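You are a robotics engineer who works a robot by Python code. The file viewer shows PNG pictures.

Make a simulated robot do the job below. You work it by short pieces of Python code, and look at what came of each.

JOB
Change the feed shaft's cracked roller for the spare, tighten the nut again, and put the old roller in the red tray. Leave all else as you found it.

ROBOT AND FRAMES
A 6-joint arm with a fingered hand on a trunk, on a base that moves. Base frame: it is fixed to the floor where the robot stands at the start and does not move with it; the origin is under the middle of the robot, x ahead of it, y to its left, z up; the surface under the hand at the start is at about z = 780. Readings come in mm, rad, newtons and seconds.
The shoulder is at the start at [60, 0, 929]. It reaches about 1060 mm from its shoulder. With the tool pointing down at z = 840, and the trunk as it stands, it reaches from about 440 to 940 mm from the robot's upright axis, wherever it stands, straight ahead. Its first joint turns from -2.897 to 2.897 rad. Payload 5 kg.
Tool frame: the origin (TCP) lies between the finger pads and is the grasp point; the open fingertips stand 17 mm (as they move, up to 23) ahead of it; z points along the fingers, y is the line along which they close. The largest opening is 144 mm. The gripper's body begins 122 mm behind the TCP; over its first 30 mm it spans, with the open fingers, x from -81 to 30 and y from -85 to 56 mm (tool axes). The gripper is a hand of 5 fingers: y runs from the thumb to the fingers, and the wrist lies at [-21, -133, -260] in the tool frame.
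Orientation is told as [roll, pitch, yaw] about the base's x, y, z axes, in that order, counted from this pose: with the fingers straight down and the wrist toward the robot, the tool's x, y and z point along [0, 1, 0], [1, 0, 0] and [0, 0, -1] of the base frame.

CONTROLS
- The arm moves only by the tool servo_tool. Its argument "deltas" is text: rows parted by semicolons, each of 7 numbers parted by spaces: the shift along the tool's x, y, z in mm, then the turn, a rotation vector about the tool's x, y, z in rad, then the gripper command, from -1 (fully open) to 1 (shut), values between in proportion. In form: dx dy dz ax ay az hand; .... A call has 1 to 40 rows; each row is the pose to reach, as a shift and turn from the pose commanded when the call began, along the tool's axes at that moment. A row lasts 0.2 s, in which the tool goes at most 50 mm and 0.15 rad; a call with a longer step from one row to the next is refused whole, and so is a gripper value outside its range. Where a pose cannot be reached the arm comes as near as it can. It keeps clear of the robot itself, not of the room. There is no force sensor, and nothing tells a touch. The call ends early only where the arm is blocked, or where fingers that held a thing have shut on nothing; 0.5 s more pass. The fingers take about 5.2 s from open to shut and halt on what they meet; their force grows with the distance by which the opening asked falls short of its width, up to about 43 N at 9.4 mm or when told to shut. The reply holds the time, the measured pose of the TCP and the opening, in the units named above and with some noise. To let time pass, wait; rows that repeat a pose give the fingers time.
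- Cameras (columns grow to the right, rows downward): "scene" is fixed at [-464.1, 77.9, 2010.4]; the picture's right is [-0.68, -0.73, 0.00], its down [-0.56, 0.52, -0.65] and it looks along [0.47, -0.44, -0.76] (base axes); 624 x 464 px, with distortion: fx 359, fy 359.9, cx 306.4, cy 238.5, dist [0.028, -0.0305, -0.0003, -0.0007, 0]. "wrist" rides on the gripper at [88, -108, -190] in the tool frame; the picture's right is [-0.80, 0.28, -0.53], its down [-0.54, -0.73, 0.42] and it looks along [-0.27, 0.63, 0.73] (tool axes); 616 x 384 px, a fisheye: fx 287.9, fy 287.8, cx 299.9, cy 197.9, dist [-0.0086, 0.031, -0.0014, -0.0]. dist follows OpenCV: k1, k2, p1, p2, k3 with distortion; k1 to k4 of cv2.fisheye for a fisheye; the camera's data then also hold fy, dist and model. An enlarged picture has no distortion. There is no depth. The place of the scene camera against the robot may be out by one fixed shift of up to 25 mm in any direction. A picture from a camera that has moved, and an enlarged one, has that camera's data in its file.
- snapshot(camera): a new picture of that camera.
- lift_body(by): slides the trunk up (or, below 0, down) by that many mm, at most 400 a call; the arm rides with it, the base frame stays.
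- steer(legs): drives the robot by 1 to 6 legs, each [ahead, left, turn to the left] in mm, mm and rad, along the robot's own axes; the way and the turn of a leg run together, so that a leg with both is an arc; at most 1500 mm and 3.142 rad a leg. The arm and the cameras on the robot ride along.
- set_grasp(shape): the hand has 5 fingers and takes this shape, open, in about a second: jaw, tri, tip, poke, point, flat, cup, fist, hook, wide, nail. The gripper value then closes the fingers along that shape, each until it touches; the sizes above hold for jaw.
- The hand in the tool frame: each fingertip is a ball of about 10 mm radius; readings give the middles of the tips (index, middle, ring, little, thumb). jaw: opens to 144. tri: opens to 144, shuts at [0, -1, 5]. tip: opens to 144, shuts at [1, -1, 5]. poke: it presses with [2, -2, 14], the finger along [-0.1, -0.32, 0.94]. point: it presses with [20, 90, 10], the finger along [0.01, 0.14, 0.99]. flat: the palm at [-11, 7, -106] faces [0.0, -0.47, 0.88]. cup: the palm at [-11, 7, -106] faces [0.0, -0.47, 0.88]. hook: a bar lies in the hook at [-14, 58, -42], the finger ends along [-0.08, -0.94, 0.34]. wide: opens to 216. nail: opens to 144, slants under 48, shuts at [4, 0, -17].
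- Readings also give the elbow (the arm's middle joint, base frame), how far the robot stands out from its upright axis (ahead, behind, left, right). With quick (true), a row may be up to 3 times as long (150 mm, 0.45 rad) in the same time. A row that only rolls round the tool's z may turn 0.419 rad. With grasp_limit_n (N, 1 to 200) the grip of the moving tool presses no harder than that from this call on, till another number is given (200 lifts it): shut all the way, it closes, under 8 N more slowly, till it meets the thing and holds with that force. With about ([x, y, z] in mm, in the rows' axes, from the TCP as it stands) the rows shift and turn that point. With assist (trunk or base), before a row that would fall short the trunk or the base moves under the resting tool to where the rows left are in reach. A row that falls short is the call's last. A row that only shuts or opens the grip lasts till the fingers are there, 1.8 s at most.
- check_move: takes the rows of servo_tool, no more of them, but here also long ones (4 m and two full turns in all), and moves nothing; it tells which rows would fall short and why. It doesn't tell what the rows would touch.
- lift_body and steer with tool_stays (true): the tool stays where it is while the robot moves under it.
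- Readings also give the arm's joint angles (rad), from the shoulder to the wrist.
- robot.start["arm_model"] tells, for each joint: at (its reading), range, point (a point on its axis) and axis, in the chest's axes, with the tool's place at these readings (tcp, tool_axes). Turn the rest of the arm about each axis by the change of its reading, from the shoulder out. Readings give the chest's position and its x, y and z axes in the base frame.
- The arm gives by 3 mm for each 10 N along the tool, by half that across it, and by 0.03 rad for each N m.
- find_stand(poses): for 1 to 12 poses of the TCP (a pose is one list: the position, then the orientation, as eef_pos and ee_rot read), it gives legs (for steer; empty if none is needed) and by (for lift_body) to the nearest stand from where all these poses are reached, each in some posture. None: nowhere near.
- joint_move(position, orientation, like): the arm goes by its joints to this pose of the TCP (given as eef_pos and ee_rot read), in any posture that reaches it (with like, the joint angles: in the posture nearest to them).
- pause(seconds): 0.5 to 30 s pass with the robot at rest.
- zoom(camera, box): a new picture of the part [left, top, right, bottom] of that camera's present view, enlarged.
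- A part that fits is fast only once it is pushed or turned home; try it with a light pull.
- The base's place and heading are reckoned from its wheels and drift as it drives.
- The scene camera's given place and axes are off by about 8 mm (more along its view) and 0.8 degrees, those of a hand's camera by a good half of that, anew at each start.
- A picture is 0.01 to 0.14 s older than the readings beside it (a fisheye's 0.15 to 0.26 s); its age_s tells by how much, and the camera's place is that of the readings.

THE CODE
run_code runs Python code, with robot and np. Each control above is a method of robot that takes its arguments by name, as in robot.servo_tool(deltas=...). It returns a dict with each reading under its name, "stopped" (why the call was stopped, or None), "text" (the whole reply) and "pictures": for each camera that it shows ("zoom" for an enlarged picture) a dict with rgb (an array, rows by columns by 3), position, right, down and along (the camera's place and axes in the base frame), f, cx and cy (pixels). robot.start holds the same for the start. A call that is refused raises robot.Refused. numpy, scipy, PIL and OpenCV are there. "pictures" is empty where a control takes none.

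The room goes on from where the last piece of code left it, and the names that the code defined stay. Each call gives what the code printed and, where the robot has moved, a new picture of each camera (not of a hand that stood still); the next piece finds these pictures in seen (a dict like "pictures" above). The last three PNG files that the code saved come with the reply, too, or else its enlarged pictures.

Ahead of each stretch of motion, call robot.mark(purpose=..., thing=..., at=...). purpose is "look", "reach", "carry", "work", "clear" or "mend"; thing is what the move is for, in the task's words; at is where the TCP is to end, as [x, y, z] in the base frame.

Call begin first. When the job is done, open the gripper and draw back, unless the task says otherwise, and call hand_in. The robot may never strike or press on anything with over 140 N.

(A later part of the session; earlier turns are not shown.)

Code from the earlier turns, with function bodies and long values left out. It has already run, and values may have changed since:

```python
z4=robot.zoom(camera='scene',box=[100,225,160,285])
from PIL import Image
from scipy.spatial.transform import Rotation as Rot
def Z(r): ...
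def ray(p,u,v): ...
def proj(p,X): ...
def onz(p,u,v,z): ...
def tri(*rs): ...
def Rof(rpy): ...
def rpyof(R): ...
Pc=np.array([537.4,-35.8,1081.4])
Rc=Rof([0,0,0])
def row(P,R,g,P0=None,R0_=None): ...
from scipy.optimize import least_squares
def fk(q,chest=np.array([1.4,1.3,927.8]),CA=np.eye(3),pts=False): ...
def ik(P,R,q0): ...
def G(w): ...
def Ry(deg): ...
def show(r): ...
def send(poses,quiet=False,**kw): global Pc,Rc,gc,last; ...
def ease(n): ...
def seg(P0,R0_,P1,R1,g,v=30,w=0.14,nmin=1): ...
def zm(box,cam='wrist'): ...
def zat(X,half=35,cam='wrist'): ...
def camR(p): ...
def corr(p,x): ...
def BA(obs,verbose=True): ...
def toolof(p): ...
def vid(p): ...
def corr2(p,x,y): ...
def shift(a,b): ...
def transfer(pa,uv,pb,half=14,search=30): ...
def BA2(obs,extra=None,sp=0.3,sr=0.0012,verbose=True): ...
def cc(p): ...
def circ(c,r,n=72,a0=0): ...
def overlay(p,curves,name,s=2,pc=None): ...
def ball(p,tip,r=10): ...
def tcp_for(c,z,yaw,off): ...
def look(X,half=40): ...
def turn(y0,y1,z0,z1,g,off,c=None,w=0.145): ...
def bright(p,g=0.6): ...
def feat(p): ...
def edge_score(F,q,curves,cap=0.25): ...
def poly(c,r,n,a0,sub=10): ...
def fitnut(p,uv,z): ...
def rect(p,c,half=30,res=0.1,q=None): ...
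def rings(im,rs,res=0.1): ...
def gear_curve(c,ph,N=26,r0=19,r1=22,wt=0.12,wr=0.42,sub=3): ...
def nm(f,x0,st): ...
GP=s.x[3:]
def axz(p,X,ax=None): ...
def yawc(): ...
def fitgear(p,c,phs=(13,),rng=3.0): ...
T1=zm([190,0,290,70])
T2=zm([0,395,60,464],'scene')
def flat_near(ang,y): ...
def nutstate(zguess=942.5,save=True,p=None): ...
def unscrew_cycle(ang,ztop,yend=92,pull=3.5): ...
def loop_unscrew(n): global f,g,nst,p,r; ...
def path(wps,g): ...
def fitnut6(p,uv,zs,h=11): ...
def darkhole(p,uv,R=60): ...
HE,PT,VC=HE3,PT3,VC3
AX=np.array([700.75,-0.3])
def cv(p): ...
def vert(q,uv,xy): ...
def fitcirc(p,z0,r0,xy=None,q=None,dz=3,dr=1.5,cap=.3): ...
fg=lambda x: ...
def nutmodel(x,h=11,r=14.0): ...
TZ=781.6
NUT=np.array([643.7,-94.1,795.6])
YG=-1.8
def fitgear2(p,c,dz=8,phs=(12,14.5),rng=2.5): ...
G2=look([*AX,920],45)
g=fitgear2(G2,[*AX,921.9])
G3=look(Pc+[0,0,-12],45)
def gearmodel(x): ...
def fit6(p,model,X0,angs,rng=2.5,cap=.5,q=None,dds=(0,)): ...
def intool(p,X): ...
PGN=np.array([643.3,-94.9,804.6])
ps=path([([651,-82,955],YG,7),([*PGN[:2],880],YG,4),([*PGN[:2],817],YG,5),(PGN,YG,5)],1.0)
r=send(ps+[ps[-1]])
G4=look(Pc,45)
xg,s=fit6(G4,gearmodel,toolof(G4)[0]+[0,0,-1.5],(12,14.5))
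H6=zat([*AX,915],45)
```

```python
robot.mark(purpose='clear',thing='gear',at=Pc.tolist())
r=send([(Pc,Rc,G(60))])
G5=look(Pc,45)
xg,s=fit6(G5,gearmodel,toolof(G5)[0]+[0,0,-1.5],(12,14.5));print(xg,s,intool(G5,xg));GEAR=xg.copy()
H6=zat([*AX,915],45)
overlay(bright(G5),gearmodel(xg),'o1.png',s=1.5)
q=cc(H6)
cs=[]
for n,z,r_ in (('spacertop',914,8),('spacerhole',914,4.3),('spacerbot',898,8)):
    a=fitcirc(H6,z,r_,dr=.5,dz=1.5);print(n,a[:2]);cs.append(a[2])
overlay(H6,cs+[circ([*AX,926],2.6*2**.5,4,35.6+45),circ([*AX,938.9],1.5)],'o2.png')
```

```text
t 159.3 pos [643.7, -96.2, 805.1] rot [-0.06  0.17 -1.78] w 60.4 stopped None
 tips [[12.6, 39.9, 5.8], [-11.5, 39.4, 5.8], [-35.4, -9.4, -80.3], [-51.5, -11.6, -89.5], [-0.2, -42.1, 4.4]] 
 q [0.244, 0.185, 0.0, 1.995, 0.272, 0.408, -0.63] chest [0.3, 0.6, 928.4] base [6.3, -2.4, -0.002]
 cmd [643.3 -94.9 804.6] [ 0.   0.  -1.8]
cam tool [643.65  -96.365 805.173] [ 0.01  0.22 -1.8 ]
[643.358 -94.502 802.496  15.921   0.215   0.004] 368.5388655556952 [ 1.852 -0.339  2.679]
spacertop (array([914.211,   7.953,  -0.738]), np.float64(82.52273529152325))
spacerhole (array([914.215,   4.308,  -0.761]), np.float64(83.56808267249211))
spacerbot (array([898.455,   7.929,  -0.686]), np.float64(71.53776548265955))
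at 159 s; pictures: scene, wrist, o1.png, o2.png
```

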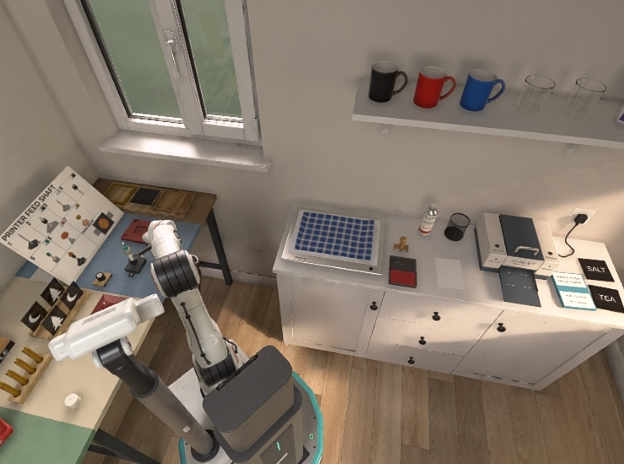

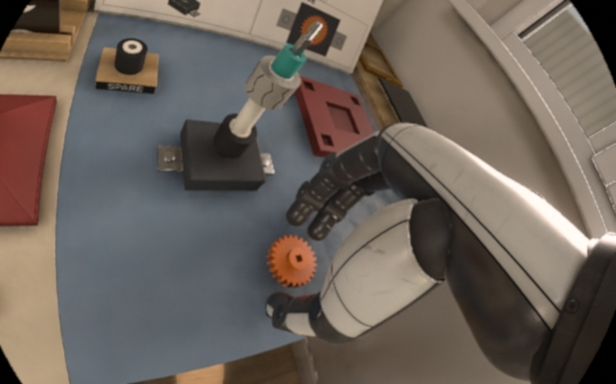

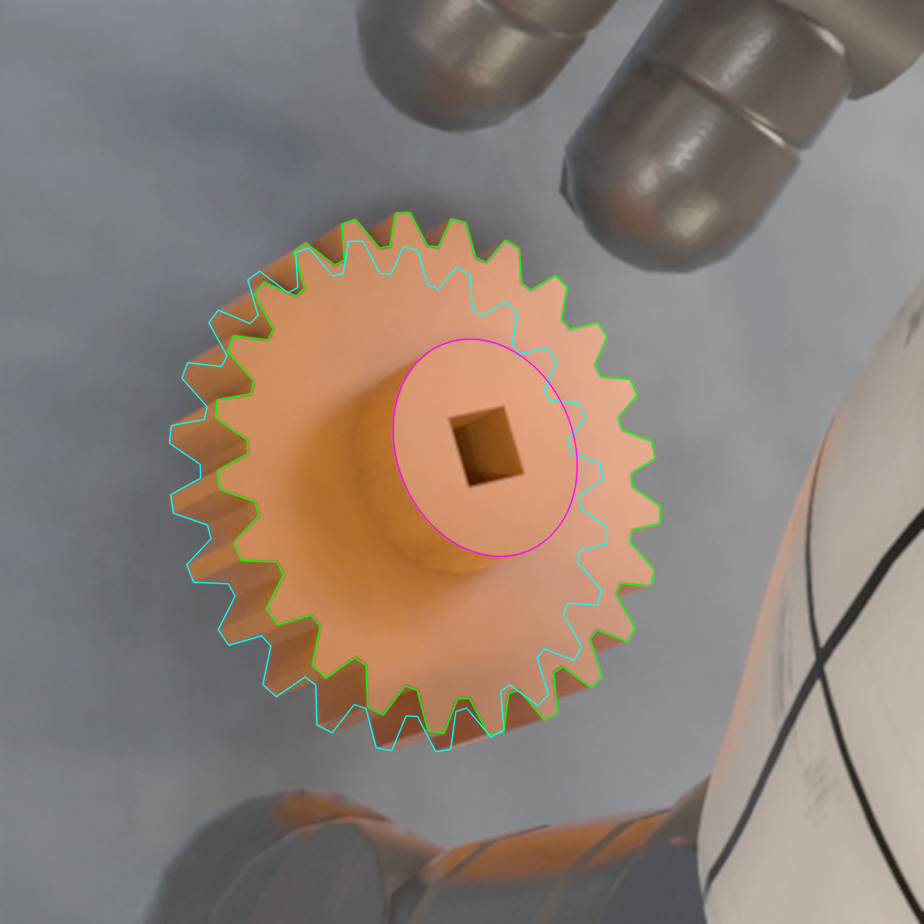

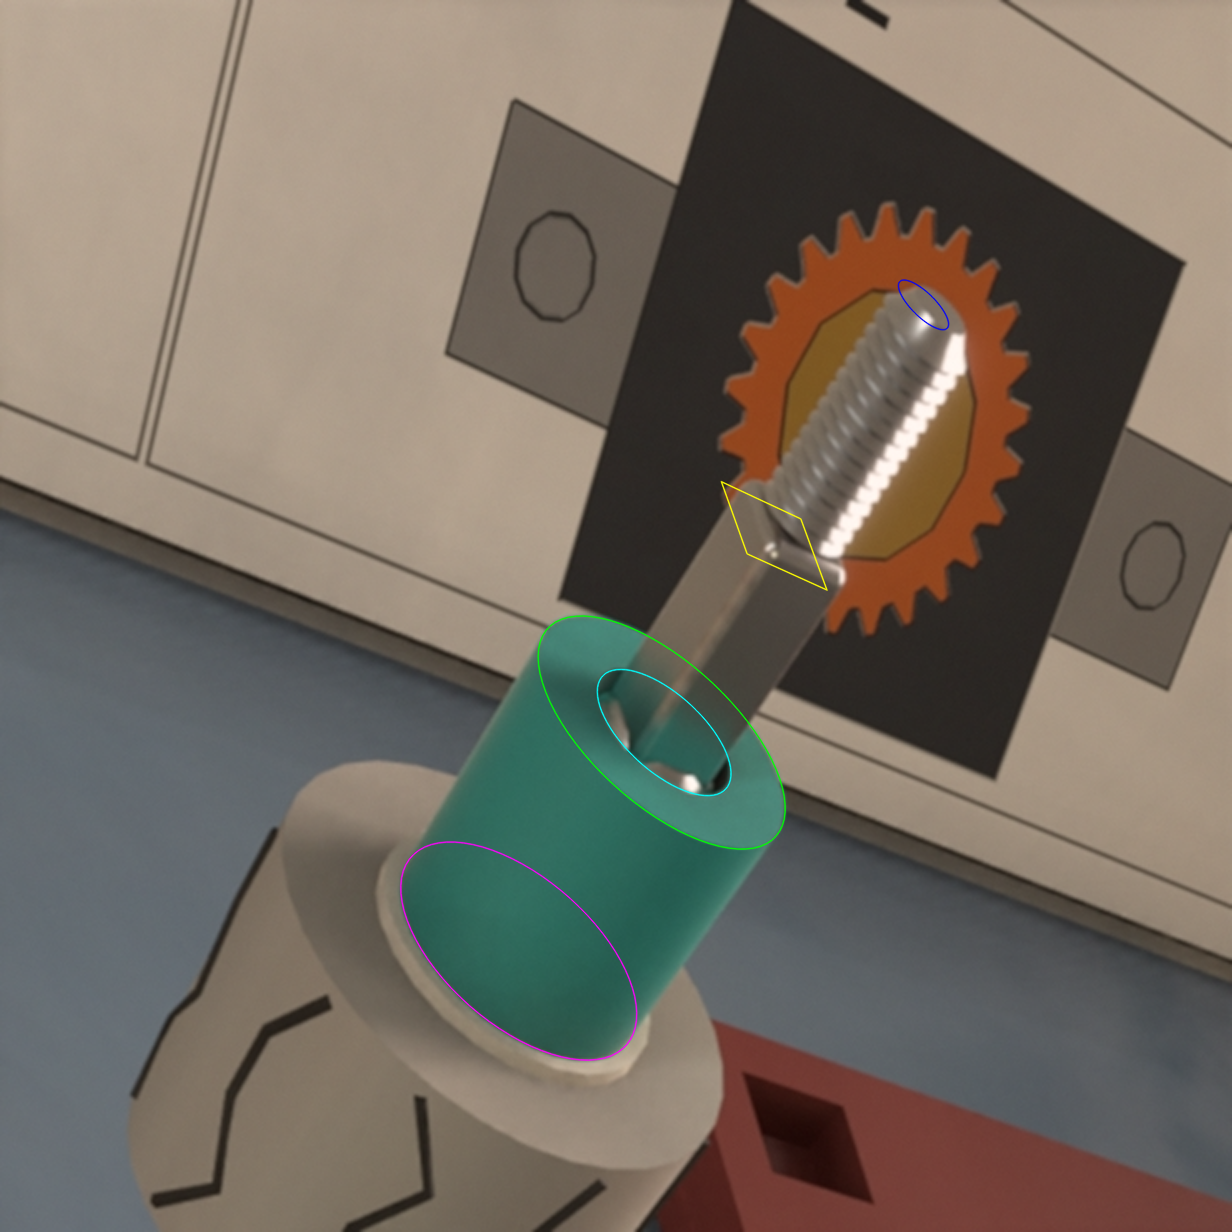

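```python
OFFS=np.array([0,1.2,0])
PS=tcp_for(AX,914.7,0,OFFS)+[0,0.5,0]
robot.mark(purpose='reach',thing='spacer',at=PS.tolist())
ps=path([([*Pc[:2],840],YG,3),([650,-84,950],0,6),([*PS[:2],966],0,6),(PS,0,7)],lambda t:G(60) if t<4 else G(34))
r=send(ps+[ps[-1]])
def tubemodel(ro,ri,h,extra=()):
    def m(x):
        R=Rot.from_rotvec(np.radians([x[4],x[5],0])).as_matrix()
        cs=[circ([0,0,0],ro,100),circ([0,0,0],ri,60),circ([0,0,-h],ro,100)]+[circ([0,0,z],r_,80) for z,r_ in extra]
        return [c@R.T+x[:3] for c in cs]
    return m
spacermodel=tubemodel(7.95,4.3,16)
rollermodel=tubemodel(9,4.3,0.8,((-1,15),(-23,15)))
S1=look([*AX,905],40)
xs,s=fit6(S1,spacermodel,np.array([*AX,914.]),(0,));print(xs,s,intool(S1,xs))
overlay(bright(S1),spacermodel(xs),'o1.png',s=1.5)
```

```text
t 164.1 pos [699.4, 0.6, 914.1] rot [ 0.    0.11 -0.17] w 33.1 stopped None
 tips [[12.0, 27.1, 6.1], [-11.6, 27.2, 5.1], [-35.5, -9.5, -77.5], [-50.6, -12.0, -87.9], [0.4, -28.4, 4.8]] 
 q [0.04, 0.185, 0.0, 1.709, -0.143, 0.698, -0.241] chest [0.4, 0.8, 928.4] base [6.3, -2.4, -0.002]
 cmd [699.55   0.2  914.7 ] [0. 0. 0.]
cam tool [699.493   0.064 913.797] [-0.01  0.07 -0.12]
[700.493   0.308 912.544   2.853  -0.231  -0.013] 145.15512840701058 [0.247 1.001 1.252]
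at 164 s; pictures: scene, wrist, o1.png
```

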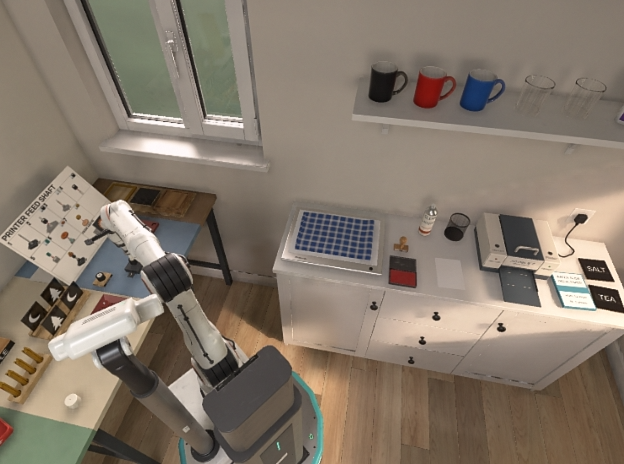

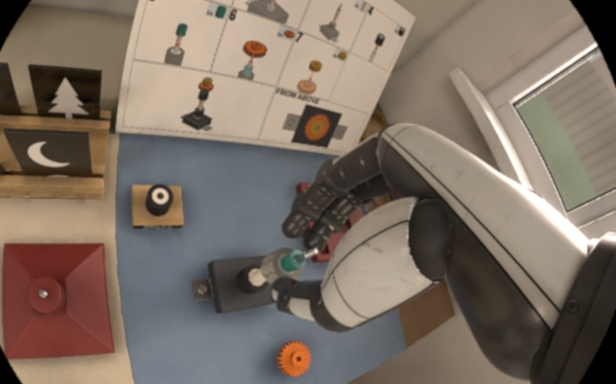

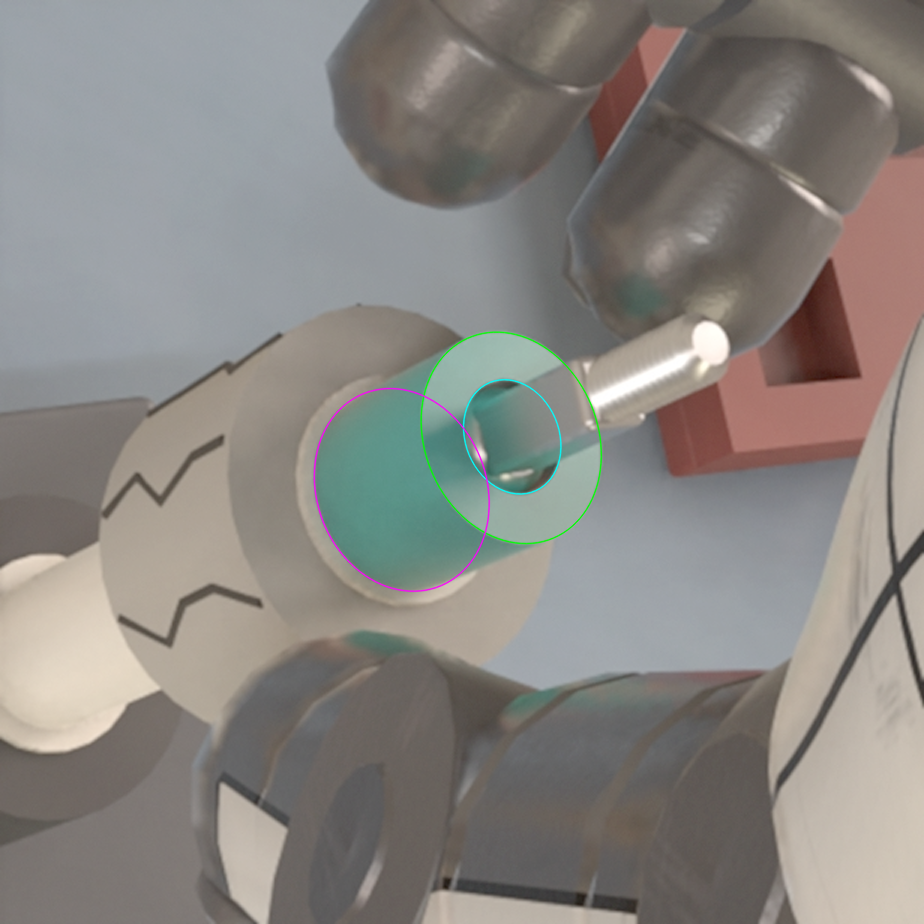

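```python
r=send([(Pc,Rc,1.0)],grasp_limit_n=9)
S2=look([*AX,905],40)
xs,s=fit6(S2,spacermodel,np.array([*AX,914.]),(0,));print(xs,s,intool(S2,xs))
overlay(bright(S2),spacermodel(xs),'o1.png',s=1.)
SP=np.array([595.,-22.])
if 3<r['width']<14:
    robot.mark(purpose='carry',thing='spacer',at=[*SP,798])
    r=send(seg(Pc,Rc,Pc+[0,0,52],Rc,1.0,v=7))
    S3=look(Pc+[0,0,-12],40)
    xs,s=fit6(S3,spacermodel,toolof(S3)[0]+[1,0,-1],(0,));print(xs,s,intool(S3,xs))
    overlay(bright(S3),spacermodel(xs),'o2.png',s=1.5)
```

```text
t 166.0 pos [699.1, 0.3, 914.6] rot [ 0.    0.11 -0.17] w 4.8 stopped None
 tips [[12.0, 11.1, 6.1], [-12.5, 12.5, 5.1], [-35.2, -10.5, -85.6], [-51.0, -9.4, -94.6], [1.0, -15.1, 4.4]] 
 q [0.04, 0.185, 0.0, 1.71, -0.143, 0.698, -0.241] chest [0.3, 0.8, 928.4] base [6.3, -2.4, -0.002]
 cmd [699.55   0.2  914.7 ] [0. 0. 0.]
cam tool [699.233  -0.15  914.23 ] [-0.04  0.02 -0.13]
[701.457   0.107 913.794   3.281   1.447   0.273] 100.05127249620185 [0.263 2.224 0.435]
t 168.3 pos [700.1, -0.8, 968.1] rot [-0.11  0.   -0.17] w 4.5 stopped None
 tips [[12.0, 11.1, 6.1], [-12.5, 12.5, 5.1], [-35.8, -5.7, -92.5], [-53.6, -7.5, -100.9], [1.0, -15.1, 4.4]] 
 q [0.044, 0.159, 0.0, 1.613, -0.187, 0.84, -0.278] chest [0.4, 0.8, 928.4] base [6.3, -2.4, -0.002]
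 cmd [699.55   0.2  966.7 ] [0. 0. 0.]
cam tool [699.255  -0.609 965.26 ] [-0.05  0.01 -0.21]
[701.729  -0.479 964.373  19.381   0.986  -0.15 ] 118.34062113958889 [0.14  2.473 0.886]
at 168 s; pictures: scene, wrist, o1.png, o2.png
```

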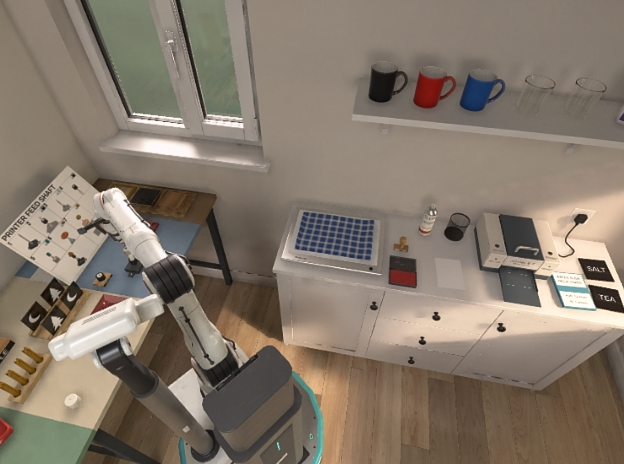

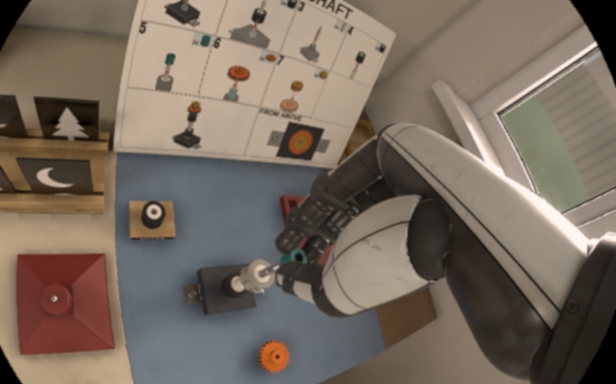

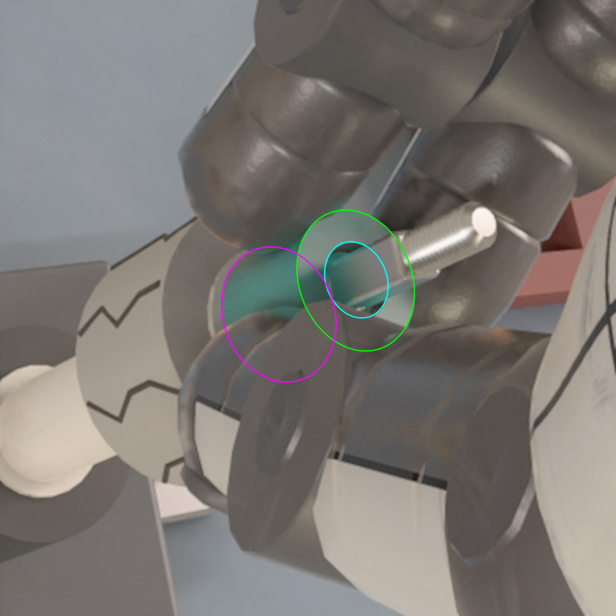

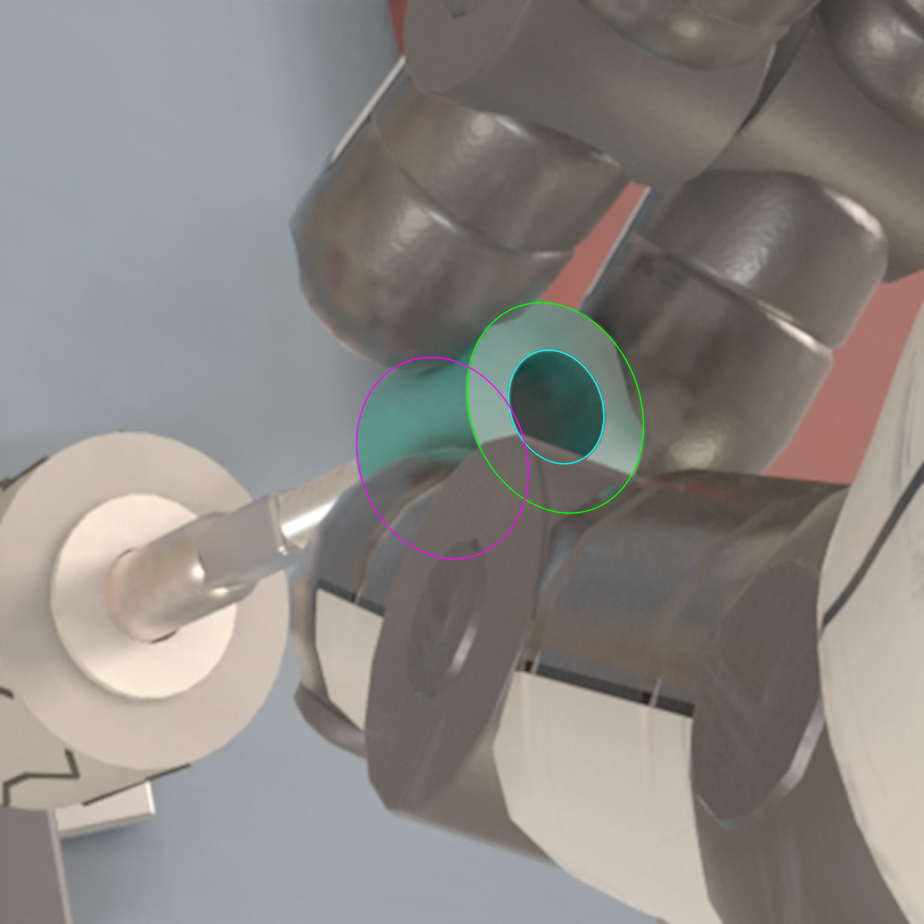

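```python
ps=path([([606,-20,955],0,7),([*SP,880],0,4),([*SP,812],0,5),([*SP,798.0],0,5)],1.0)
r=send(ps+[ps[-1]])
S4=look(Pc,40)
xs,s=fit6(S4,spacermodel,toolof(S4)[0]+[2,0,-1],(0,));print(xs,s,intool(S4,xs))
if toolof(S4)[0][2]<799.6 and abs(xs[4])+abs(xs[5])<8:
    robot.mark(purpose='clear',thing='spacer',at=Pc.tolist())
    r=send([(Pc,Rc,G(36))])
    S5=look(Pc,40)
    xs,s=fit6(S5,spacermodel,toolof(S5)[0]+[2,0,-1],(0,));print(xs,s,intool(S5,xs));SPACER=xs.copy()
    overlay(bright(S5),spacermodel(xs),'o1.png',s=1.)
```

```text
t 172.8 pos [594.3, -21.9, 799.0] rot [-0.11  0.   -0.06] w 4.5 stopped None
 tips [[12.0, 11.1, 6.1], [-12.5, 12.5, 5.1], [-35.8, -5.7, -92.5], [-53.6, -7.5, -100.9], [1.0, -15.1, 4.4]] 
 q [0.106, 0.04, 0.0, 2.19, 0.147, 0.314, -0.38] chest [0.1, 0.8, 928.4] base [6.3, -2.4, -0.002]
 cmd [595. -22. 798.] [0. 0. 0.]
cam tool [594.424 -22.153 798.821] [-0.07 -0.11 -0.03]
[597.172 -22.058 797.632  38.579   0.32    0.946] 113.88342005805681 [0.098 2.745 1.195]
t 174.7 pos [594.2, -21.8, 799.0] rot [ 0.    0.11 -0.17] w 34.1 stopped None
 tips [[13.0, 28.3, 5.9], [-12.2, 27.8, 5.8], [-34.3, -10.1, -79.3], [-52.4, -11.5, -87.4], [0.0, -29.4, 4.5]] 
 q [0.106, 0.04, 0.0, 2.19, 0.147, 0.316, -0.38] chest [0.1, 0.8, 928.4] base [6.3, -2.4, -0.002]
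 cmd [595. -22. 798.] [0. 0. 0.]
cam tool [594.356 -22.027 798.871] [-0.05 -0.1  -0.05]
[596.005 -21.062 796.315 -21.575  -0.31   -0.494] 176.29718621485478 [0.968 1.643 2.558]
at 175 s; pictures: scene, wrist, o1.png
```

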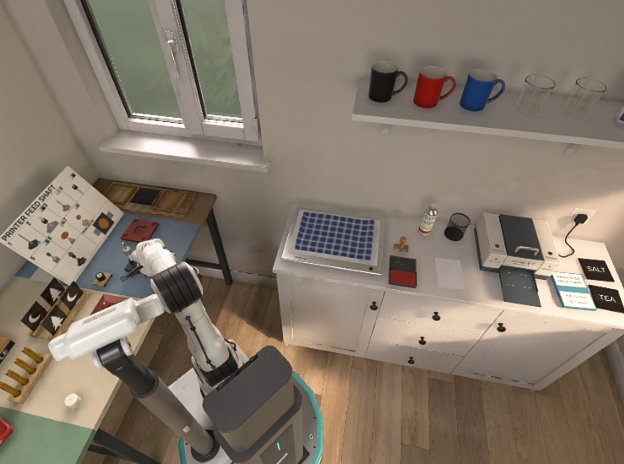

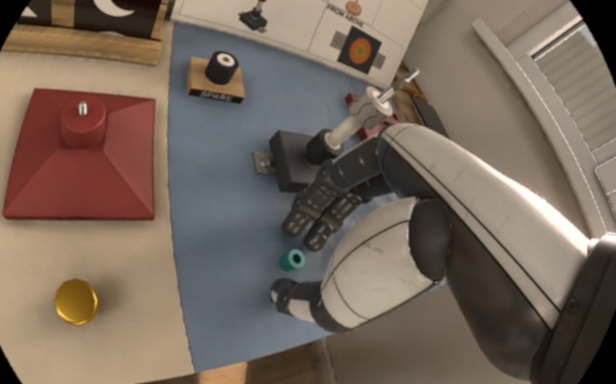

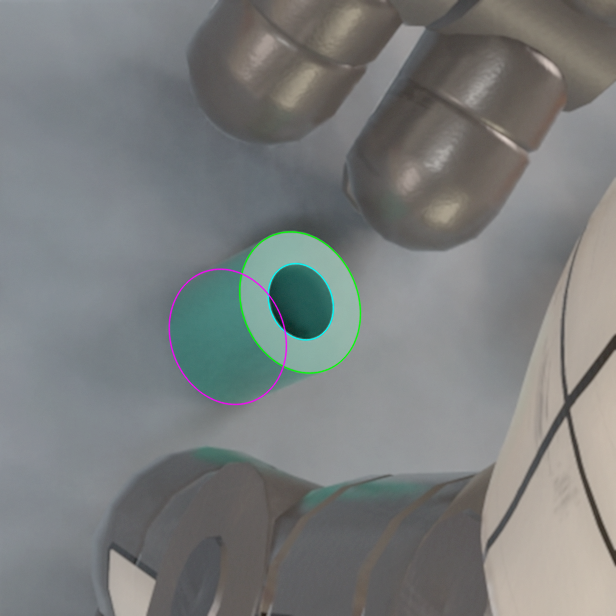

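```python
# scene camera correction from known points
sob=[(Z(z4),(248,127),PT['nut']),(Z(z4),(79,382),PT['spare']),(Z(z4),(316,378),PT['screwL']),(Z(z4),(400,241),PT['screwR']),(Z(z4),(290,393),PT['tab1']),(Z(z4),(330,401),PT['tab2'])]
s=least_squares(lambda x:np.concatenate([x[:3]/15,x[3:]/0.014]+[(proj(corr(p,x),X)-uv)/1.5 for p,uv,X in sob]),np.zeros(6),x_scale='jac');SE=s.x;print(SE,s.fun)
qs=corr(T2,SE);qw=cc(T1)
print('rim corner',tri(ray(qs,174,212),ray(qw,271,99)))
print('bottom corner',onz(qs,207,228,TZ),onz(qw,254,163,TZ))
print('rack corner',tri(ray(qs,274,64),ray(qw,329,303)),onz(qs,274,64,TZ),onz(qw,329,303,TZ))
for zz in (815,820,825):
    print(zz,'scene',[onz(qs,u,v,zz)[:2] for u,v in [(174,212),(57,120),(0,165),(0,412)]])
    print(zz,'wrist',[onz(qw,u,v,zz)[:2] for u,v in [(271,99),(420,205),(303,2),(325,2),(463,103)]])
print('posts base',[onz(qw,u,v,TZ+20) for u,v in [(398,308),(452,505)]])
print(vert(qw,(495,105),onz(qw,398,308,TZ+20)),vert(qw,(557,310),onz(qw,452,505,TZ+20)))
print('white thing edge',[onz(qw,u,v,TZ) for u,v in [(494,0),(615,385)]])
```

```text
[-17.54   -7.111   2.631   0.003  -0.005   0.002] [-1.169 -0.474  0.175  0.186 -0.365  0.119 -0.306 -0.005  0.254  0.295  0.275  0.094  0.549  0.692 -0.227 -0.352 -0.572 -0.726]
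rim corner (array([361.783, 557.989, 819.915]), [8.71, 8.71])
bottom corner [378.17 570.38 781.6 ] [353.447 566.275 781.6  ]
rack corner (array([425.146, 516.167, 788.506]), [6.48, 6.48]) [436.801 523.405 781.6  ] [419.674 518.095 781.6  ]
815 scene [array([373.981, 566.637]), array([457.368, 596.428]), array([453.638, 621.734]), array([337.906, 647.639])]
815 wrist [array([356.974, 552.541]), array([422.506, 574.256]), array([321.48 , 644.722]), array([324.346, 661.344]), array([390.859, 686.931])]
820 scene [array([370.555, 564.63 ]), array([453.594, 594.296]), array([449.879, 619.497]), array([334.63 , 645.295])]
820 wrist [array([361.006, 542.031]), array([425.503, 563.403]), array([326.072, 632.756]), array([328.893, 649.115]), array([394.355, 674.298])]
825 scene [array([367.129, 562.623]), array([449.82 , 592.165]), array([446.121, 617.26 ]), array([331.355, 642.95 ])]
825 wrist [array([365.037, 531.52 ]), array([428.5 , 552.55]), array([330.663, 620.79 ]), array([333.44 , 636.887]), array([397.852, 661.666])]
posts base [array([446.691, 517.355, 801.6  ]), array([519.805, 426.988, 801.6  ])]
(array([447.662, 517.607, 889.631]), [1.0, 1.0]) (array([519.766, 426.981, 888.61 ]), [0.04, 0.04])
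white thing edge [array([321.568, 911.721, 781.6  ]), array([524.362, 646.934, 781.6  ])]
at 175 s; pictures: none, as the robot has not moved
```

```python
OFFR=np.array([0,0.9,0])
PR=tcp_for(AX,894,0,OFFR)+[0,0.3,0]
robot.mark(purpose='reach',thing='cracked roller',at=PR.tolist())
ps=path([([*Pc[:2],835],0,3),([604,-20,950],0,6),([*PR[:2],966],0,6),(PR,0,8)],lambda t:G(36) if t<3 else G(48))
r=send(ps+[ps[-1]])
R1=look([*AX,890],42)
xr,s=fit6(R1,rollermodel,np.array([*AX,898.]),(0,));print(xr,s,intool(R1,xr))
overlay(bright(R1),rollermodel(xr),'o1.png',s=1.5)
```

```text
t 179.8 pos [701.4, 0.1, 895.9] rot [ 0.    0.11 -0.17] w 44.3 stopped None
 tips [[13.3, 34.7, 6.1], [-12.1, 33.8, 6.2], [-34.3, -10.1, -79.3], [-52.1, -12.0, -88.4], [0.0, -35.3, 5.3]] 
 q [0.04, 0.202, 0.0, 1.737, -0.126, 0.646, -0.23] chest [0.4, 0.8, 928.4] base [6.3, -2.4, -0.002]
 cmd [699.85   0.   894.  ] [0. 0. 0.]
cam tool [702.279  -0.338 894.197] [-0.05 -0.01 -0.17]
[701.783   0.507 896.742   2.843   0.015  -0.28 ] 205.52180485233313 [ 0.842 -0.498 -2.546]
at 180 s; pictures: scene, wrist, o1.png
```

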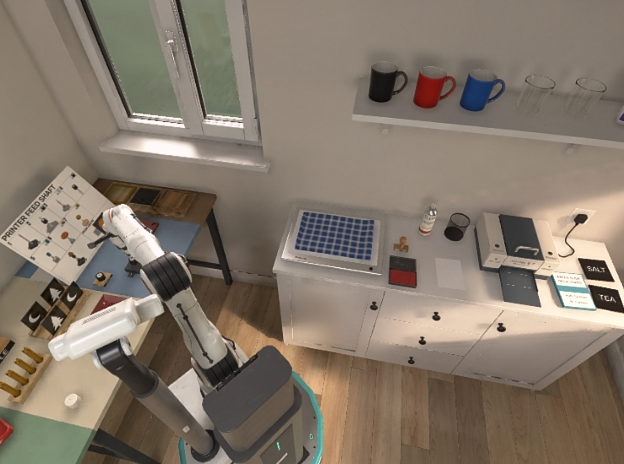

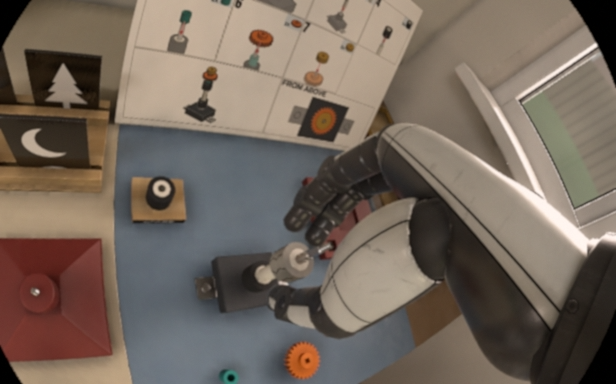

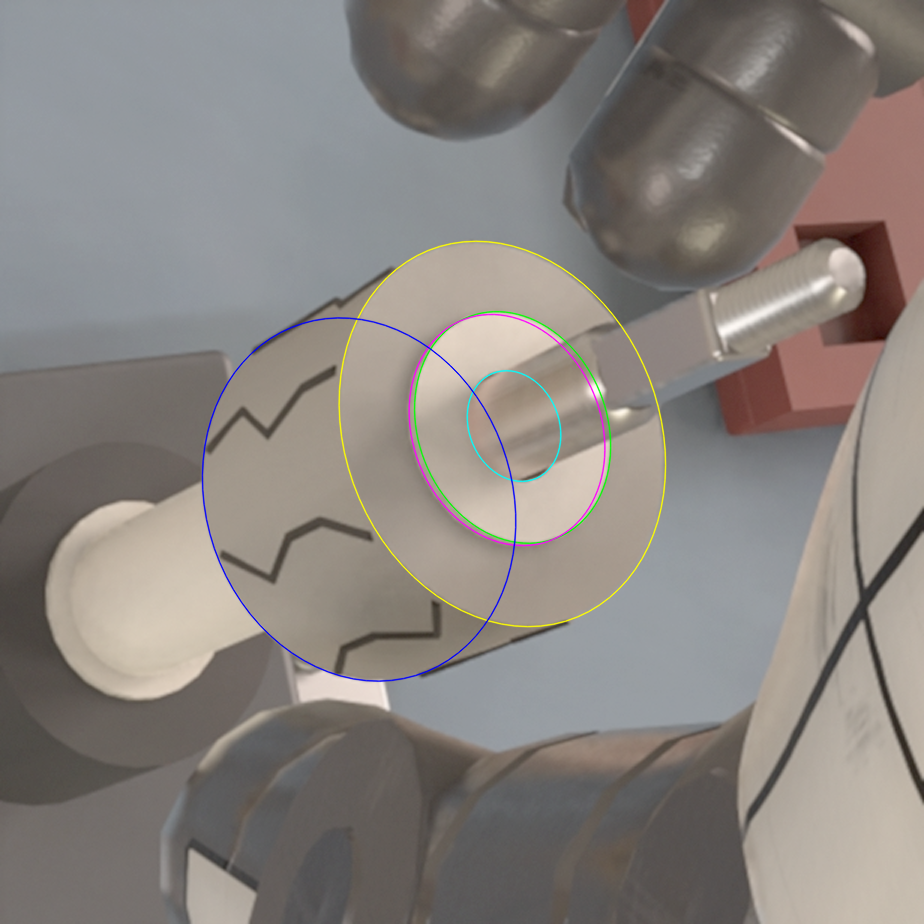

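```python
r=send([(Pc,Rc,1.0)],grasp_limit_n=12)
R2=look([*AX,890],42)
xr,s=fit6(R2,rollermodel,np.array([*AX,898.]),(0,));print(xr,s,intool(R2,xr))
OP=np.array([603.,52.])
if 17<r['width']<27:
    robot.mark(purpose='carry',thing='cracked roller',at=[*OP,802])
    r=send(seg(Pc,Rc,Pc+[0,0,77],Rc,1.0,v=8))
    R3=look(Pc+[0,0,-20],50)
    xr,s=fit6(R3,rollermodel,toolof(R3)[0]+[1,0,3],(0,));print(xr,s,intool(R3,xr))
    overlay(bright(R3),rollermodel(xr),'o2.png',s=1.5)
```

```text
t 181.5 pos [701.3, -0.3, 896.1] rot [ 0.    0.11 -0.17] w 19.5 stopped None
 tips [[13.7, 18.8, 5.6], [-12.4, 18.0, 5.3], [-35.0, -10.2, -84.8], [-50.7, -10.8, -93.7], [0.0, -23.8, 4.3]] 
 q [0.042, 0.202, 0.0, 1.737, -0.126, 0.646, -0.232] chest [0.4, 0.8, 928.4] base [6.3, -2.4, -0.002]
 cmd [699.85   0.   894.  ] [0. 0. 0.]
cam tool [702.209  -0.773 894.33 ] [-0.05 -0.03 -0.19]
[701.88    0.183 898.095   2.197   0.921  -0.461] 193.52659670311655 [ 0.952 -0.33  -3.766]
t 184.5 pos [699.8, 0.9, 971.5] rot [ 0.    0.11 -0.17] w 20.4 stopped None
 tips [[13.1, 17.1, 5.0], [-12.4, 18.0, 5.3], [-36.0, -5.7, -92.6], [-51.8, -7.5, -100.1], [0.0, -23.8, 4.3]] 
 q [0.042, 0.161, 0.0, 1.599, -0.192, 0.857, -0.279] chest [0.4, 0.8, 928.4] base [6.3, -2.4, -0.002]
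 cmd [699.85   0.   971.  ] [0. 0. 0.]
cam tool [700.053  -0.395 971.058] [-0.    0.03 -0.17]
[699.774   0.019 974.797  -4.607   1.556  -0.364] 282.4983658267561 [ 0.413 -0.282 -3.738]
at 185 s; pictures: scene, wrist, o2.png
```

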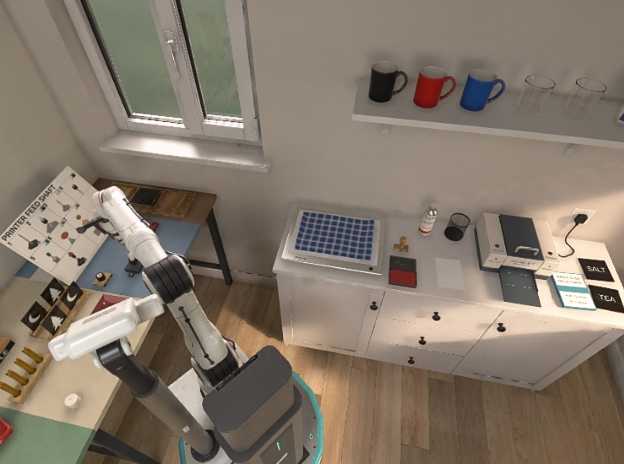

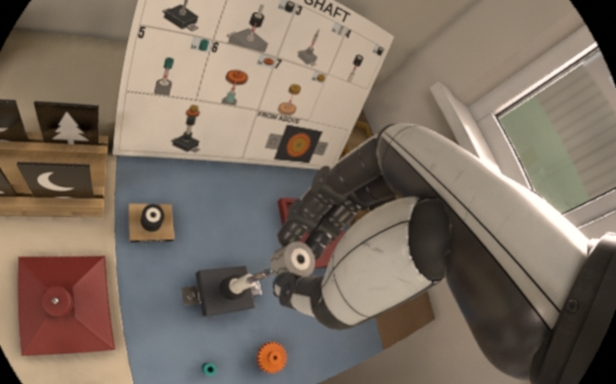

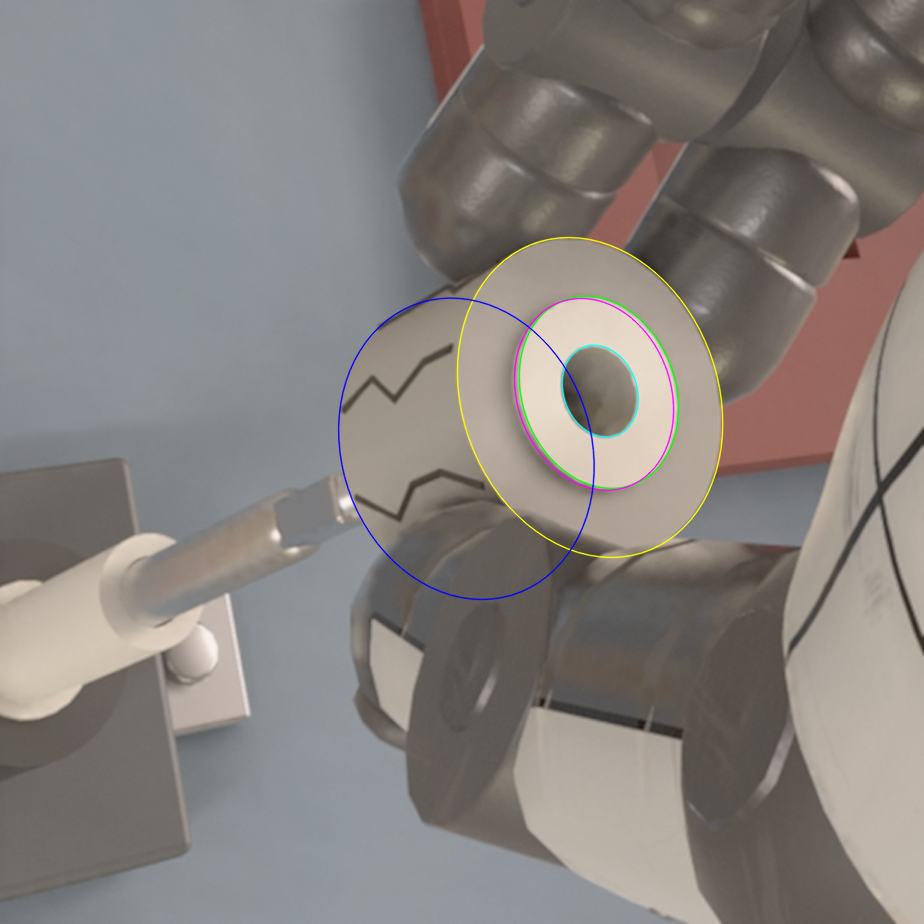

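```python
OP=np.array([599.,52.])
ps=path([([610,46,960],0,7),([*OP,885],0,4),([*OP,816],0,5),([*OP,801.3],0,5)],1.0)
r=send(ps+[ps[-1]])
R4=look(Pc,42)
if toolof(R4)[0][2]<803.3:
    robot.mark(purpose='clear',thing='cracked roller',at=Pc.tolist())
    r=send([(Pc,Rc,G(48))])
    R5=look(Pc,42)
    xr,s=fit6(R5,rollermodel,toolof(R5)[0]+[0,0,3],(0,));print(xr,s,intool(R5,xr));OLD=xr.copy()
    R6=zat(PT['spare'],35)
    xr,s=fit6(R6,rollermodel,PT['spare'],(0,));print('spare',xr,s)
    overlay(bright(R6),rollermodel(xr),'o1.png',s=1.)
```

```text
t 189.1 pos [599.8, 51.0, 801.8] rot [-0.11  0.11 -0.06] w 19.8 stopped None
 tips [[12.9, 16.5, 5.5], [-11.7, 18.9, 6.1], [-36.0, -5.7, -92.6], [-51.8, -7.5, -100.1], [0.0, -23.8, 4.3]] 
 q [-0.077, 0.049, 0.0, 2.173, -0.26, 0.323, 0.152] chest [0.2, 0.9, 928.4] base [6.3, -2.4, -0.002]
 cmd [599.   52.  801.3] [0. 0. 0.]
cam tool [600.227  50.807 802.376] [-0.14  0.02 -0.2 ]
t 190.8 pos [599.8, 51.0, 801.9] rot [ 0.    0.11 -0.17] w 47.2 stopped None
 tips [[13.0, 33.2, 6.0], [-12.6, 35.0, 5.6], [-35.0, -9.8, -79.1], [-51.3, -9.8, -88.4], [-0.5, -35.5, 4.5]] 
 q [-0.077, 0.047, 0.0, 2.173, -0.26, 0.323, 0.154] chest [0.1, 1.0, 928.4] base [6.3, -2.4, -0.002]
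 cmd [599.   52.  801.3] [0. 0. 0.]
cam tool [600.239  50.801 802.486] [-0.12  0.   -0.23]
[599.944  51.867 804.484  -1.318   0.047  -0.064] 267.64278563008355 [ 1.061 -0.299 -2.   ]
spare [729.603 130.616 815.732   1.22    0.134  -0.023] 316.2290776262841
at 191 s; pictures: scene, wrist, o1.png
```

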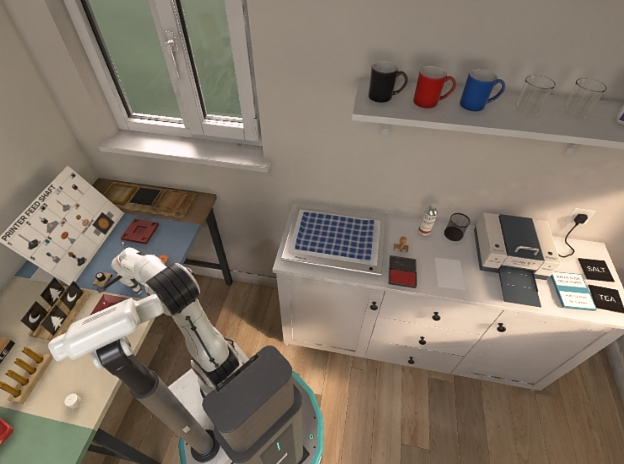

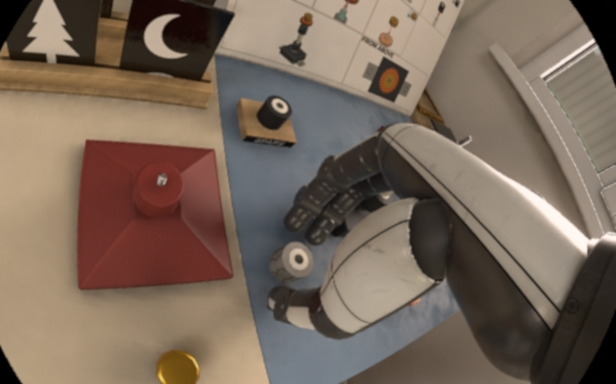

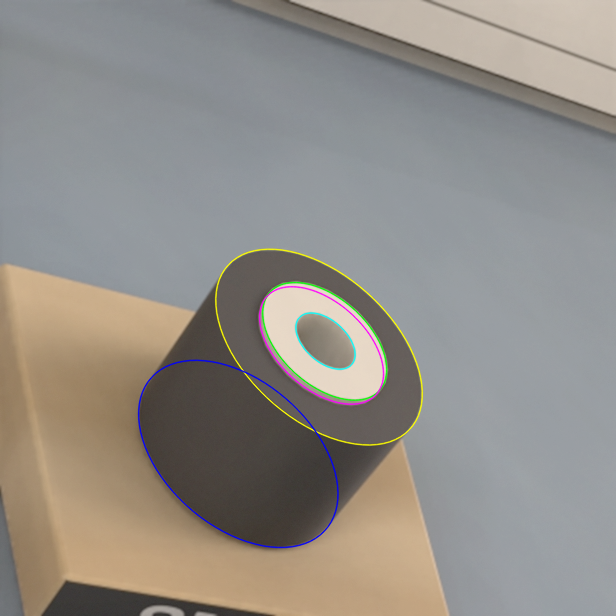

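```python
PSP=np.array([729.4,130.8,812.])
robot.mark(purpose='reach',thing='spare roller',at=PSP.tolist())
ps=path([([*Pc[:2],838],0,3),([622,118,878],0,4),([*PSP[:2],858],0,6),(PSP,0,6)],G(48))
r=send(ps+[ps[-1]])
R7=look(Pc,42)
xr,s=fit6(R7,rollermodel,PT['spare'],(0,));print(xr,s,intool(R7,xr))
overlay(bright(R7),rollermodel(xr),'o1.png',s=1.)
```

```text
t 195.2 pos [728.9, 130.0, 814.6] rot [-0.11  0.11 -0.17] w 47.2 stopped None
 tips [[13.0, 33.2, 6.0], [-12.6, 35.0, 5.6], [-35.2, -10.5, -79.0], [-52.2, -11.9, -88.0], [-0.5, -35.5, 4.5]] 
 q [-0.202, 0.382, 0.0, 1.702, -0.426, 0.506, 0.305] chest [1.0, -0.2, 927.9] base [6.3, -2.4, -0.002]
 cmd [729.4 130.8 812. ] [0. 0. 0.]
cam tool [728.596 129.227 813.85 ] [-0.12  0.02 -0.22]
[728.474 131.957 816.837   2.957  -0.09   -0.173] 316.46023308983246 [ 2.723 -0.134 -2.993]
at 195 s; pictures: scene, wrist, o1.png
```

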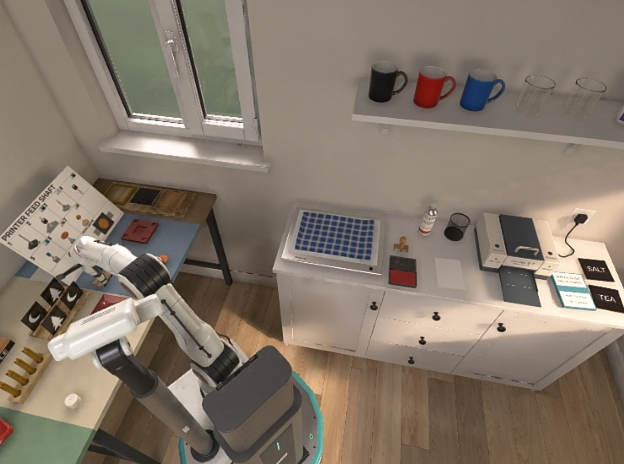

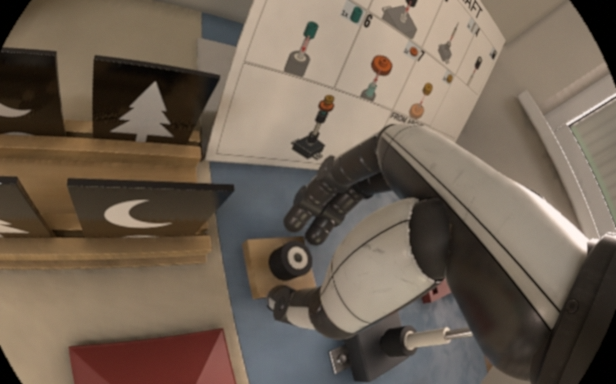

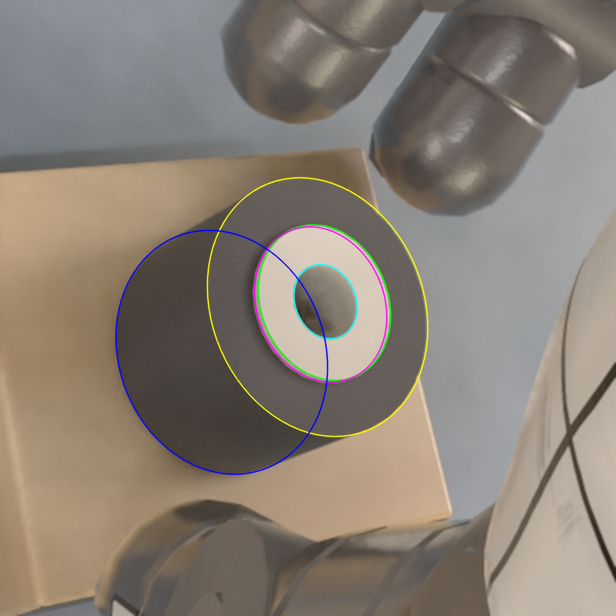

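```python
P=Pc+[0,1.8,0]
r=send([(P,Rc,1.0),(P,Rc,1.0)],grasp_limit_n=12)
if r['width']>26: r=send([(Pc,Rc,1.0)]*3)
R8=look(Pc,42)
xr,s=fit6(R8,rollermodel,PT['spare'],(0,));print(xr,s,intool(R8,xr))
overlay(bright(R8),rollermodel(xr),'o1.png',s=1.)
```

```text
t 196.1 pos [728.0, 132.5, 815.2] rot [-0.11  0.11 -0.17] w 26.2 stopped None
 tips [[12.1, 22.5, 6.2], [-12.1, 21.2, 5.5], [-35.2, -10.5, -79.0], [-52.2, -11.9, -88.0], [1.2, -26.0, 5.0]] 
 q [-0.206, 0.384, 0.0, 1.7, -0.431, 0.51, 0.311] chest [1.0, -0.2, 927.9] base [6.3, -2.4, -0.002]
 cmd [729.4 132.6 812. ] [0. 0. 0.]
t 197.2 pos [728.1, 132.4, 815.4] rot [-0.11  0.   -0.17] w 17.5 stopped None
 tips [[12.5, 18.5, 6.2], [-11.6, 18.6, 5.5], [-35.1, -9.5, -87.5], [-51.1, -9.7, -94.8], [1.7, -22.9, 4.2]] 
 q [-0.206, 0.384, 0.0, 1.7, -0.431, 0.508, 0.311] chest [1.0, -0.2, 927.9] base [6.3, -2.4, -0.002]
 cmd [729.4 132.6 812. ] [0. 0. 0.]
cam tool [729.695 131.669 813.7  ] [-0.09 -0.08 -0.24]
[729.888 132.681 816.762   0.96   -0.192   0.094] 297.455398673483 [ 1.008  0.193 -3.063]
at 197 s; pictures: scene, wrist, o1.png
```

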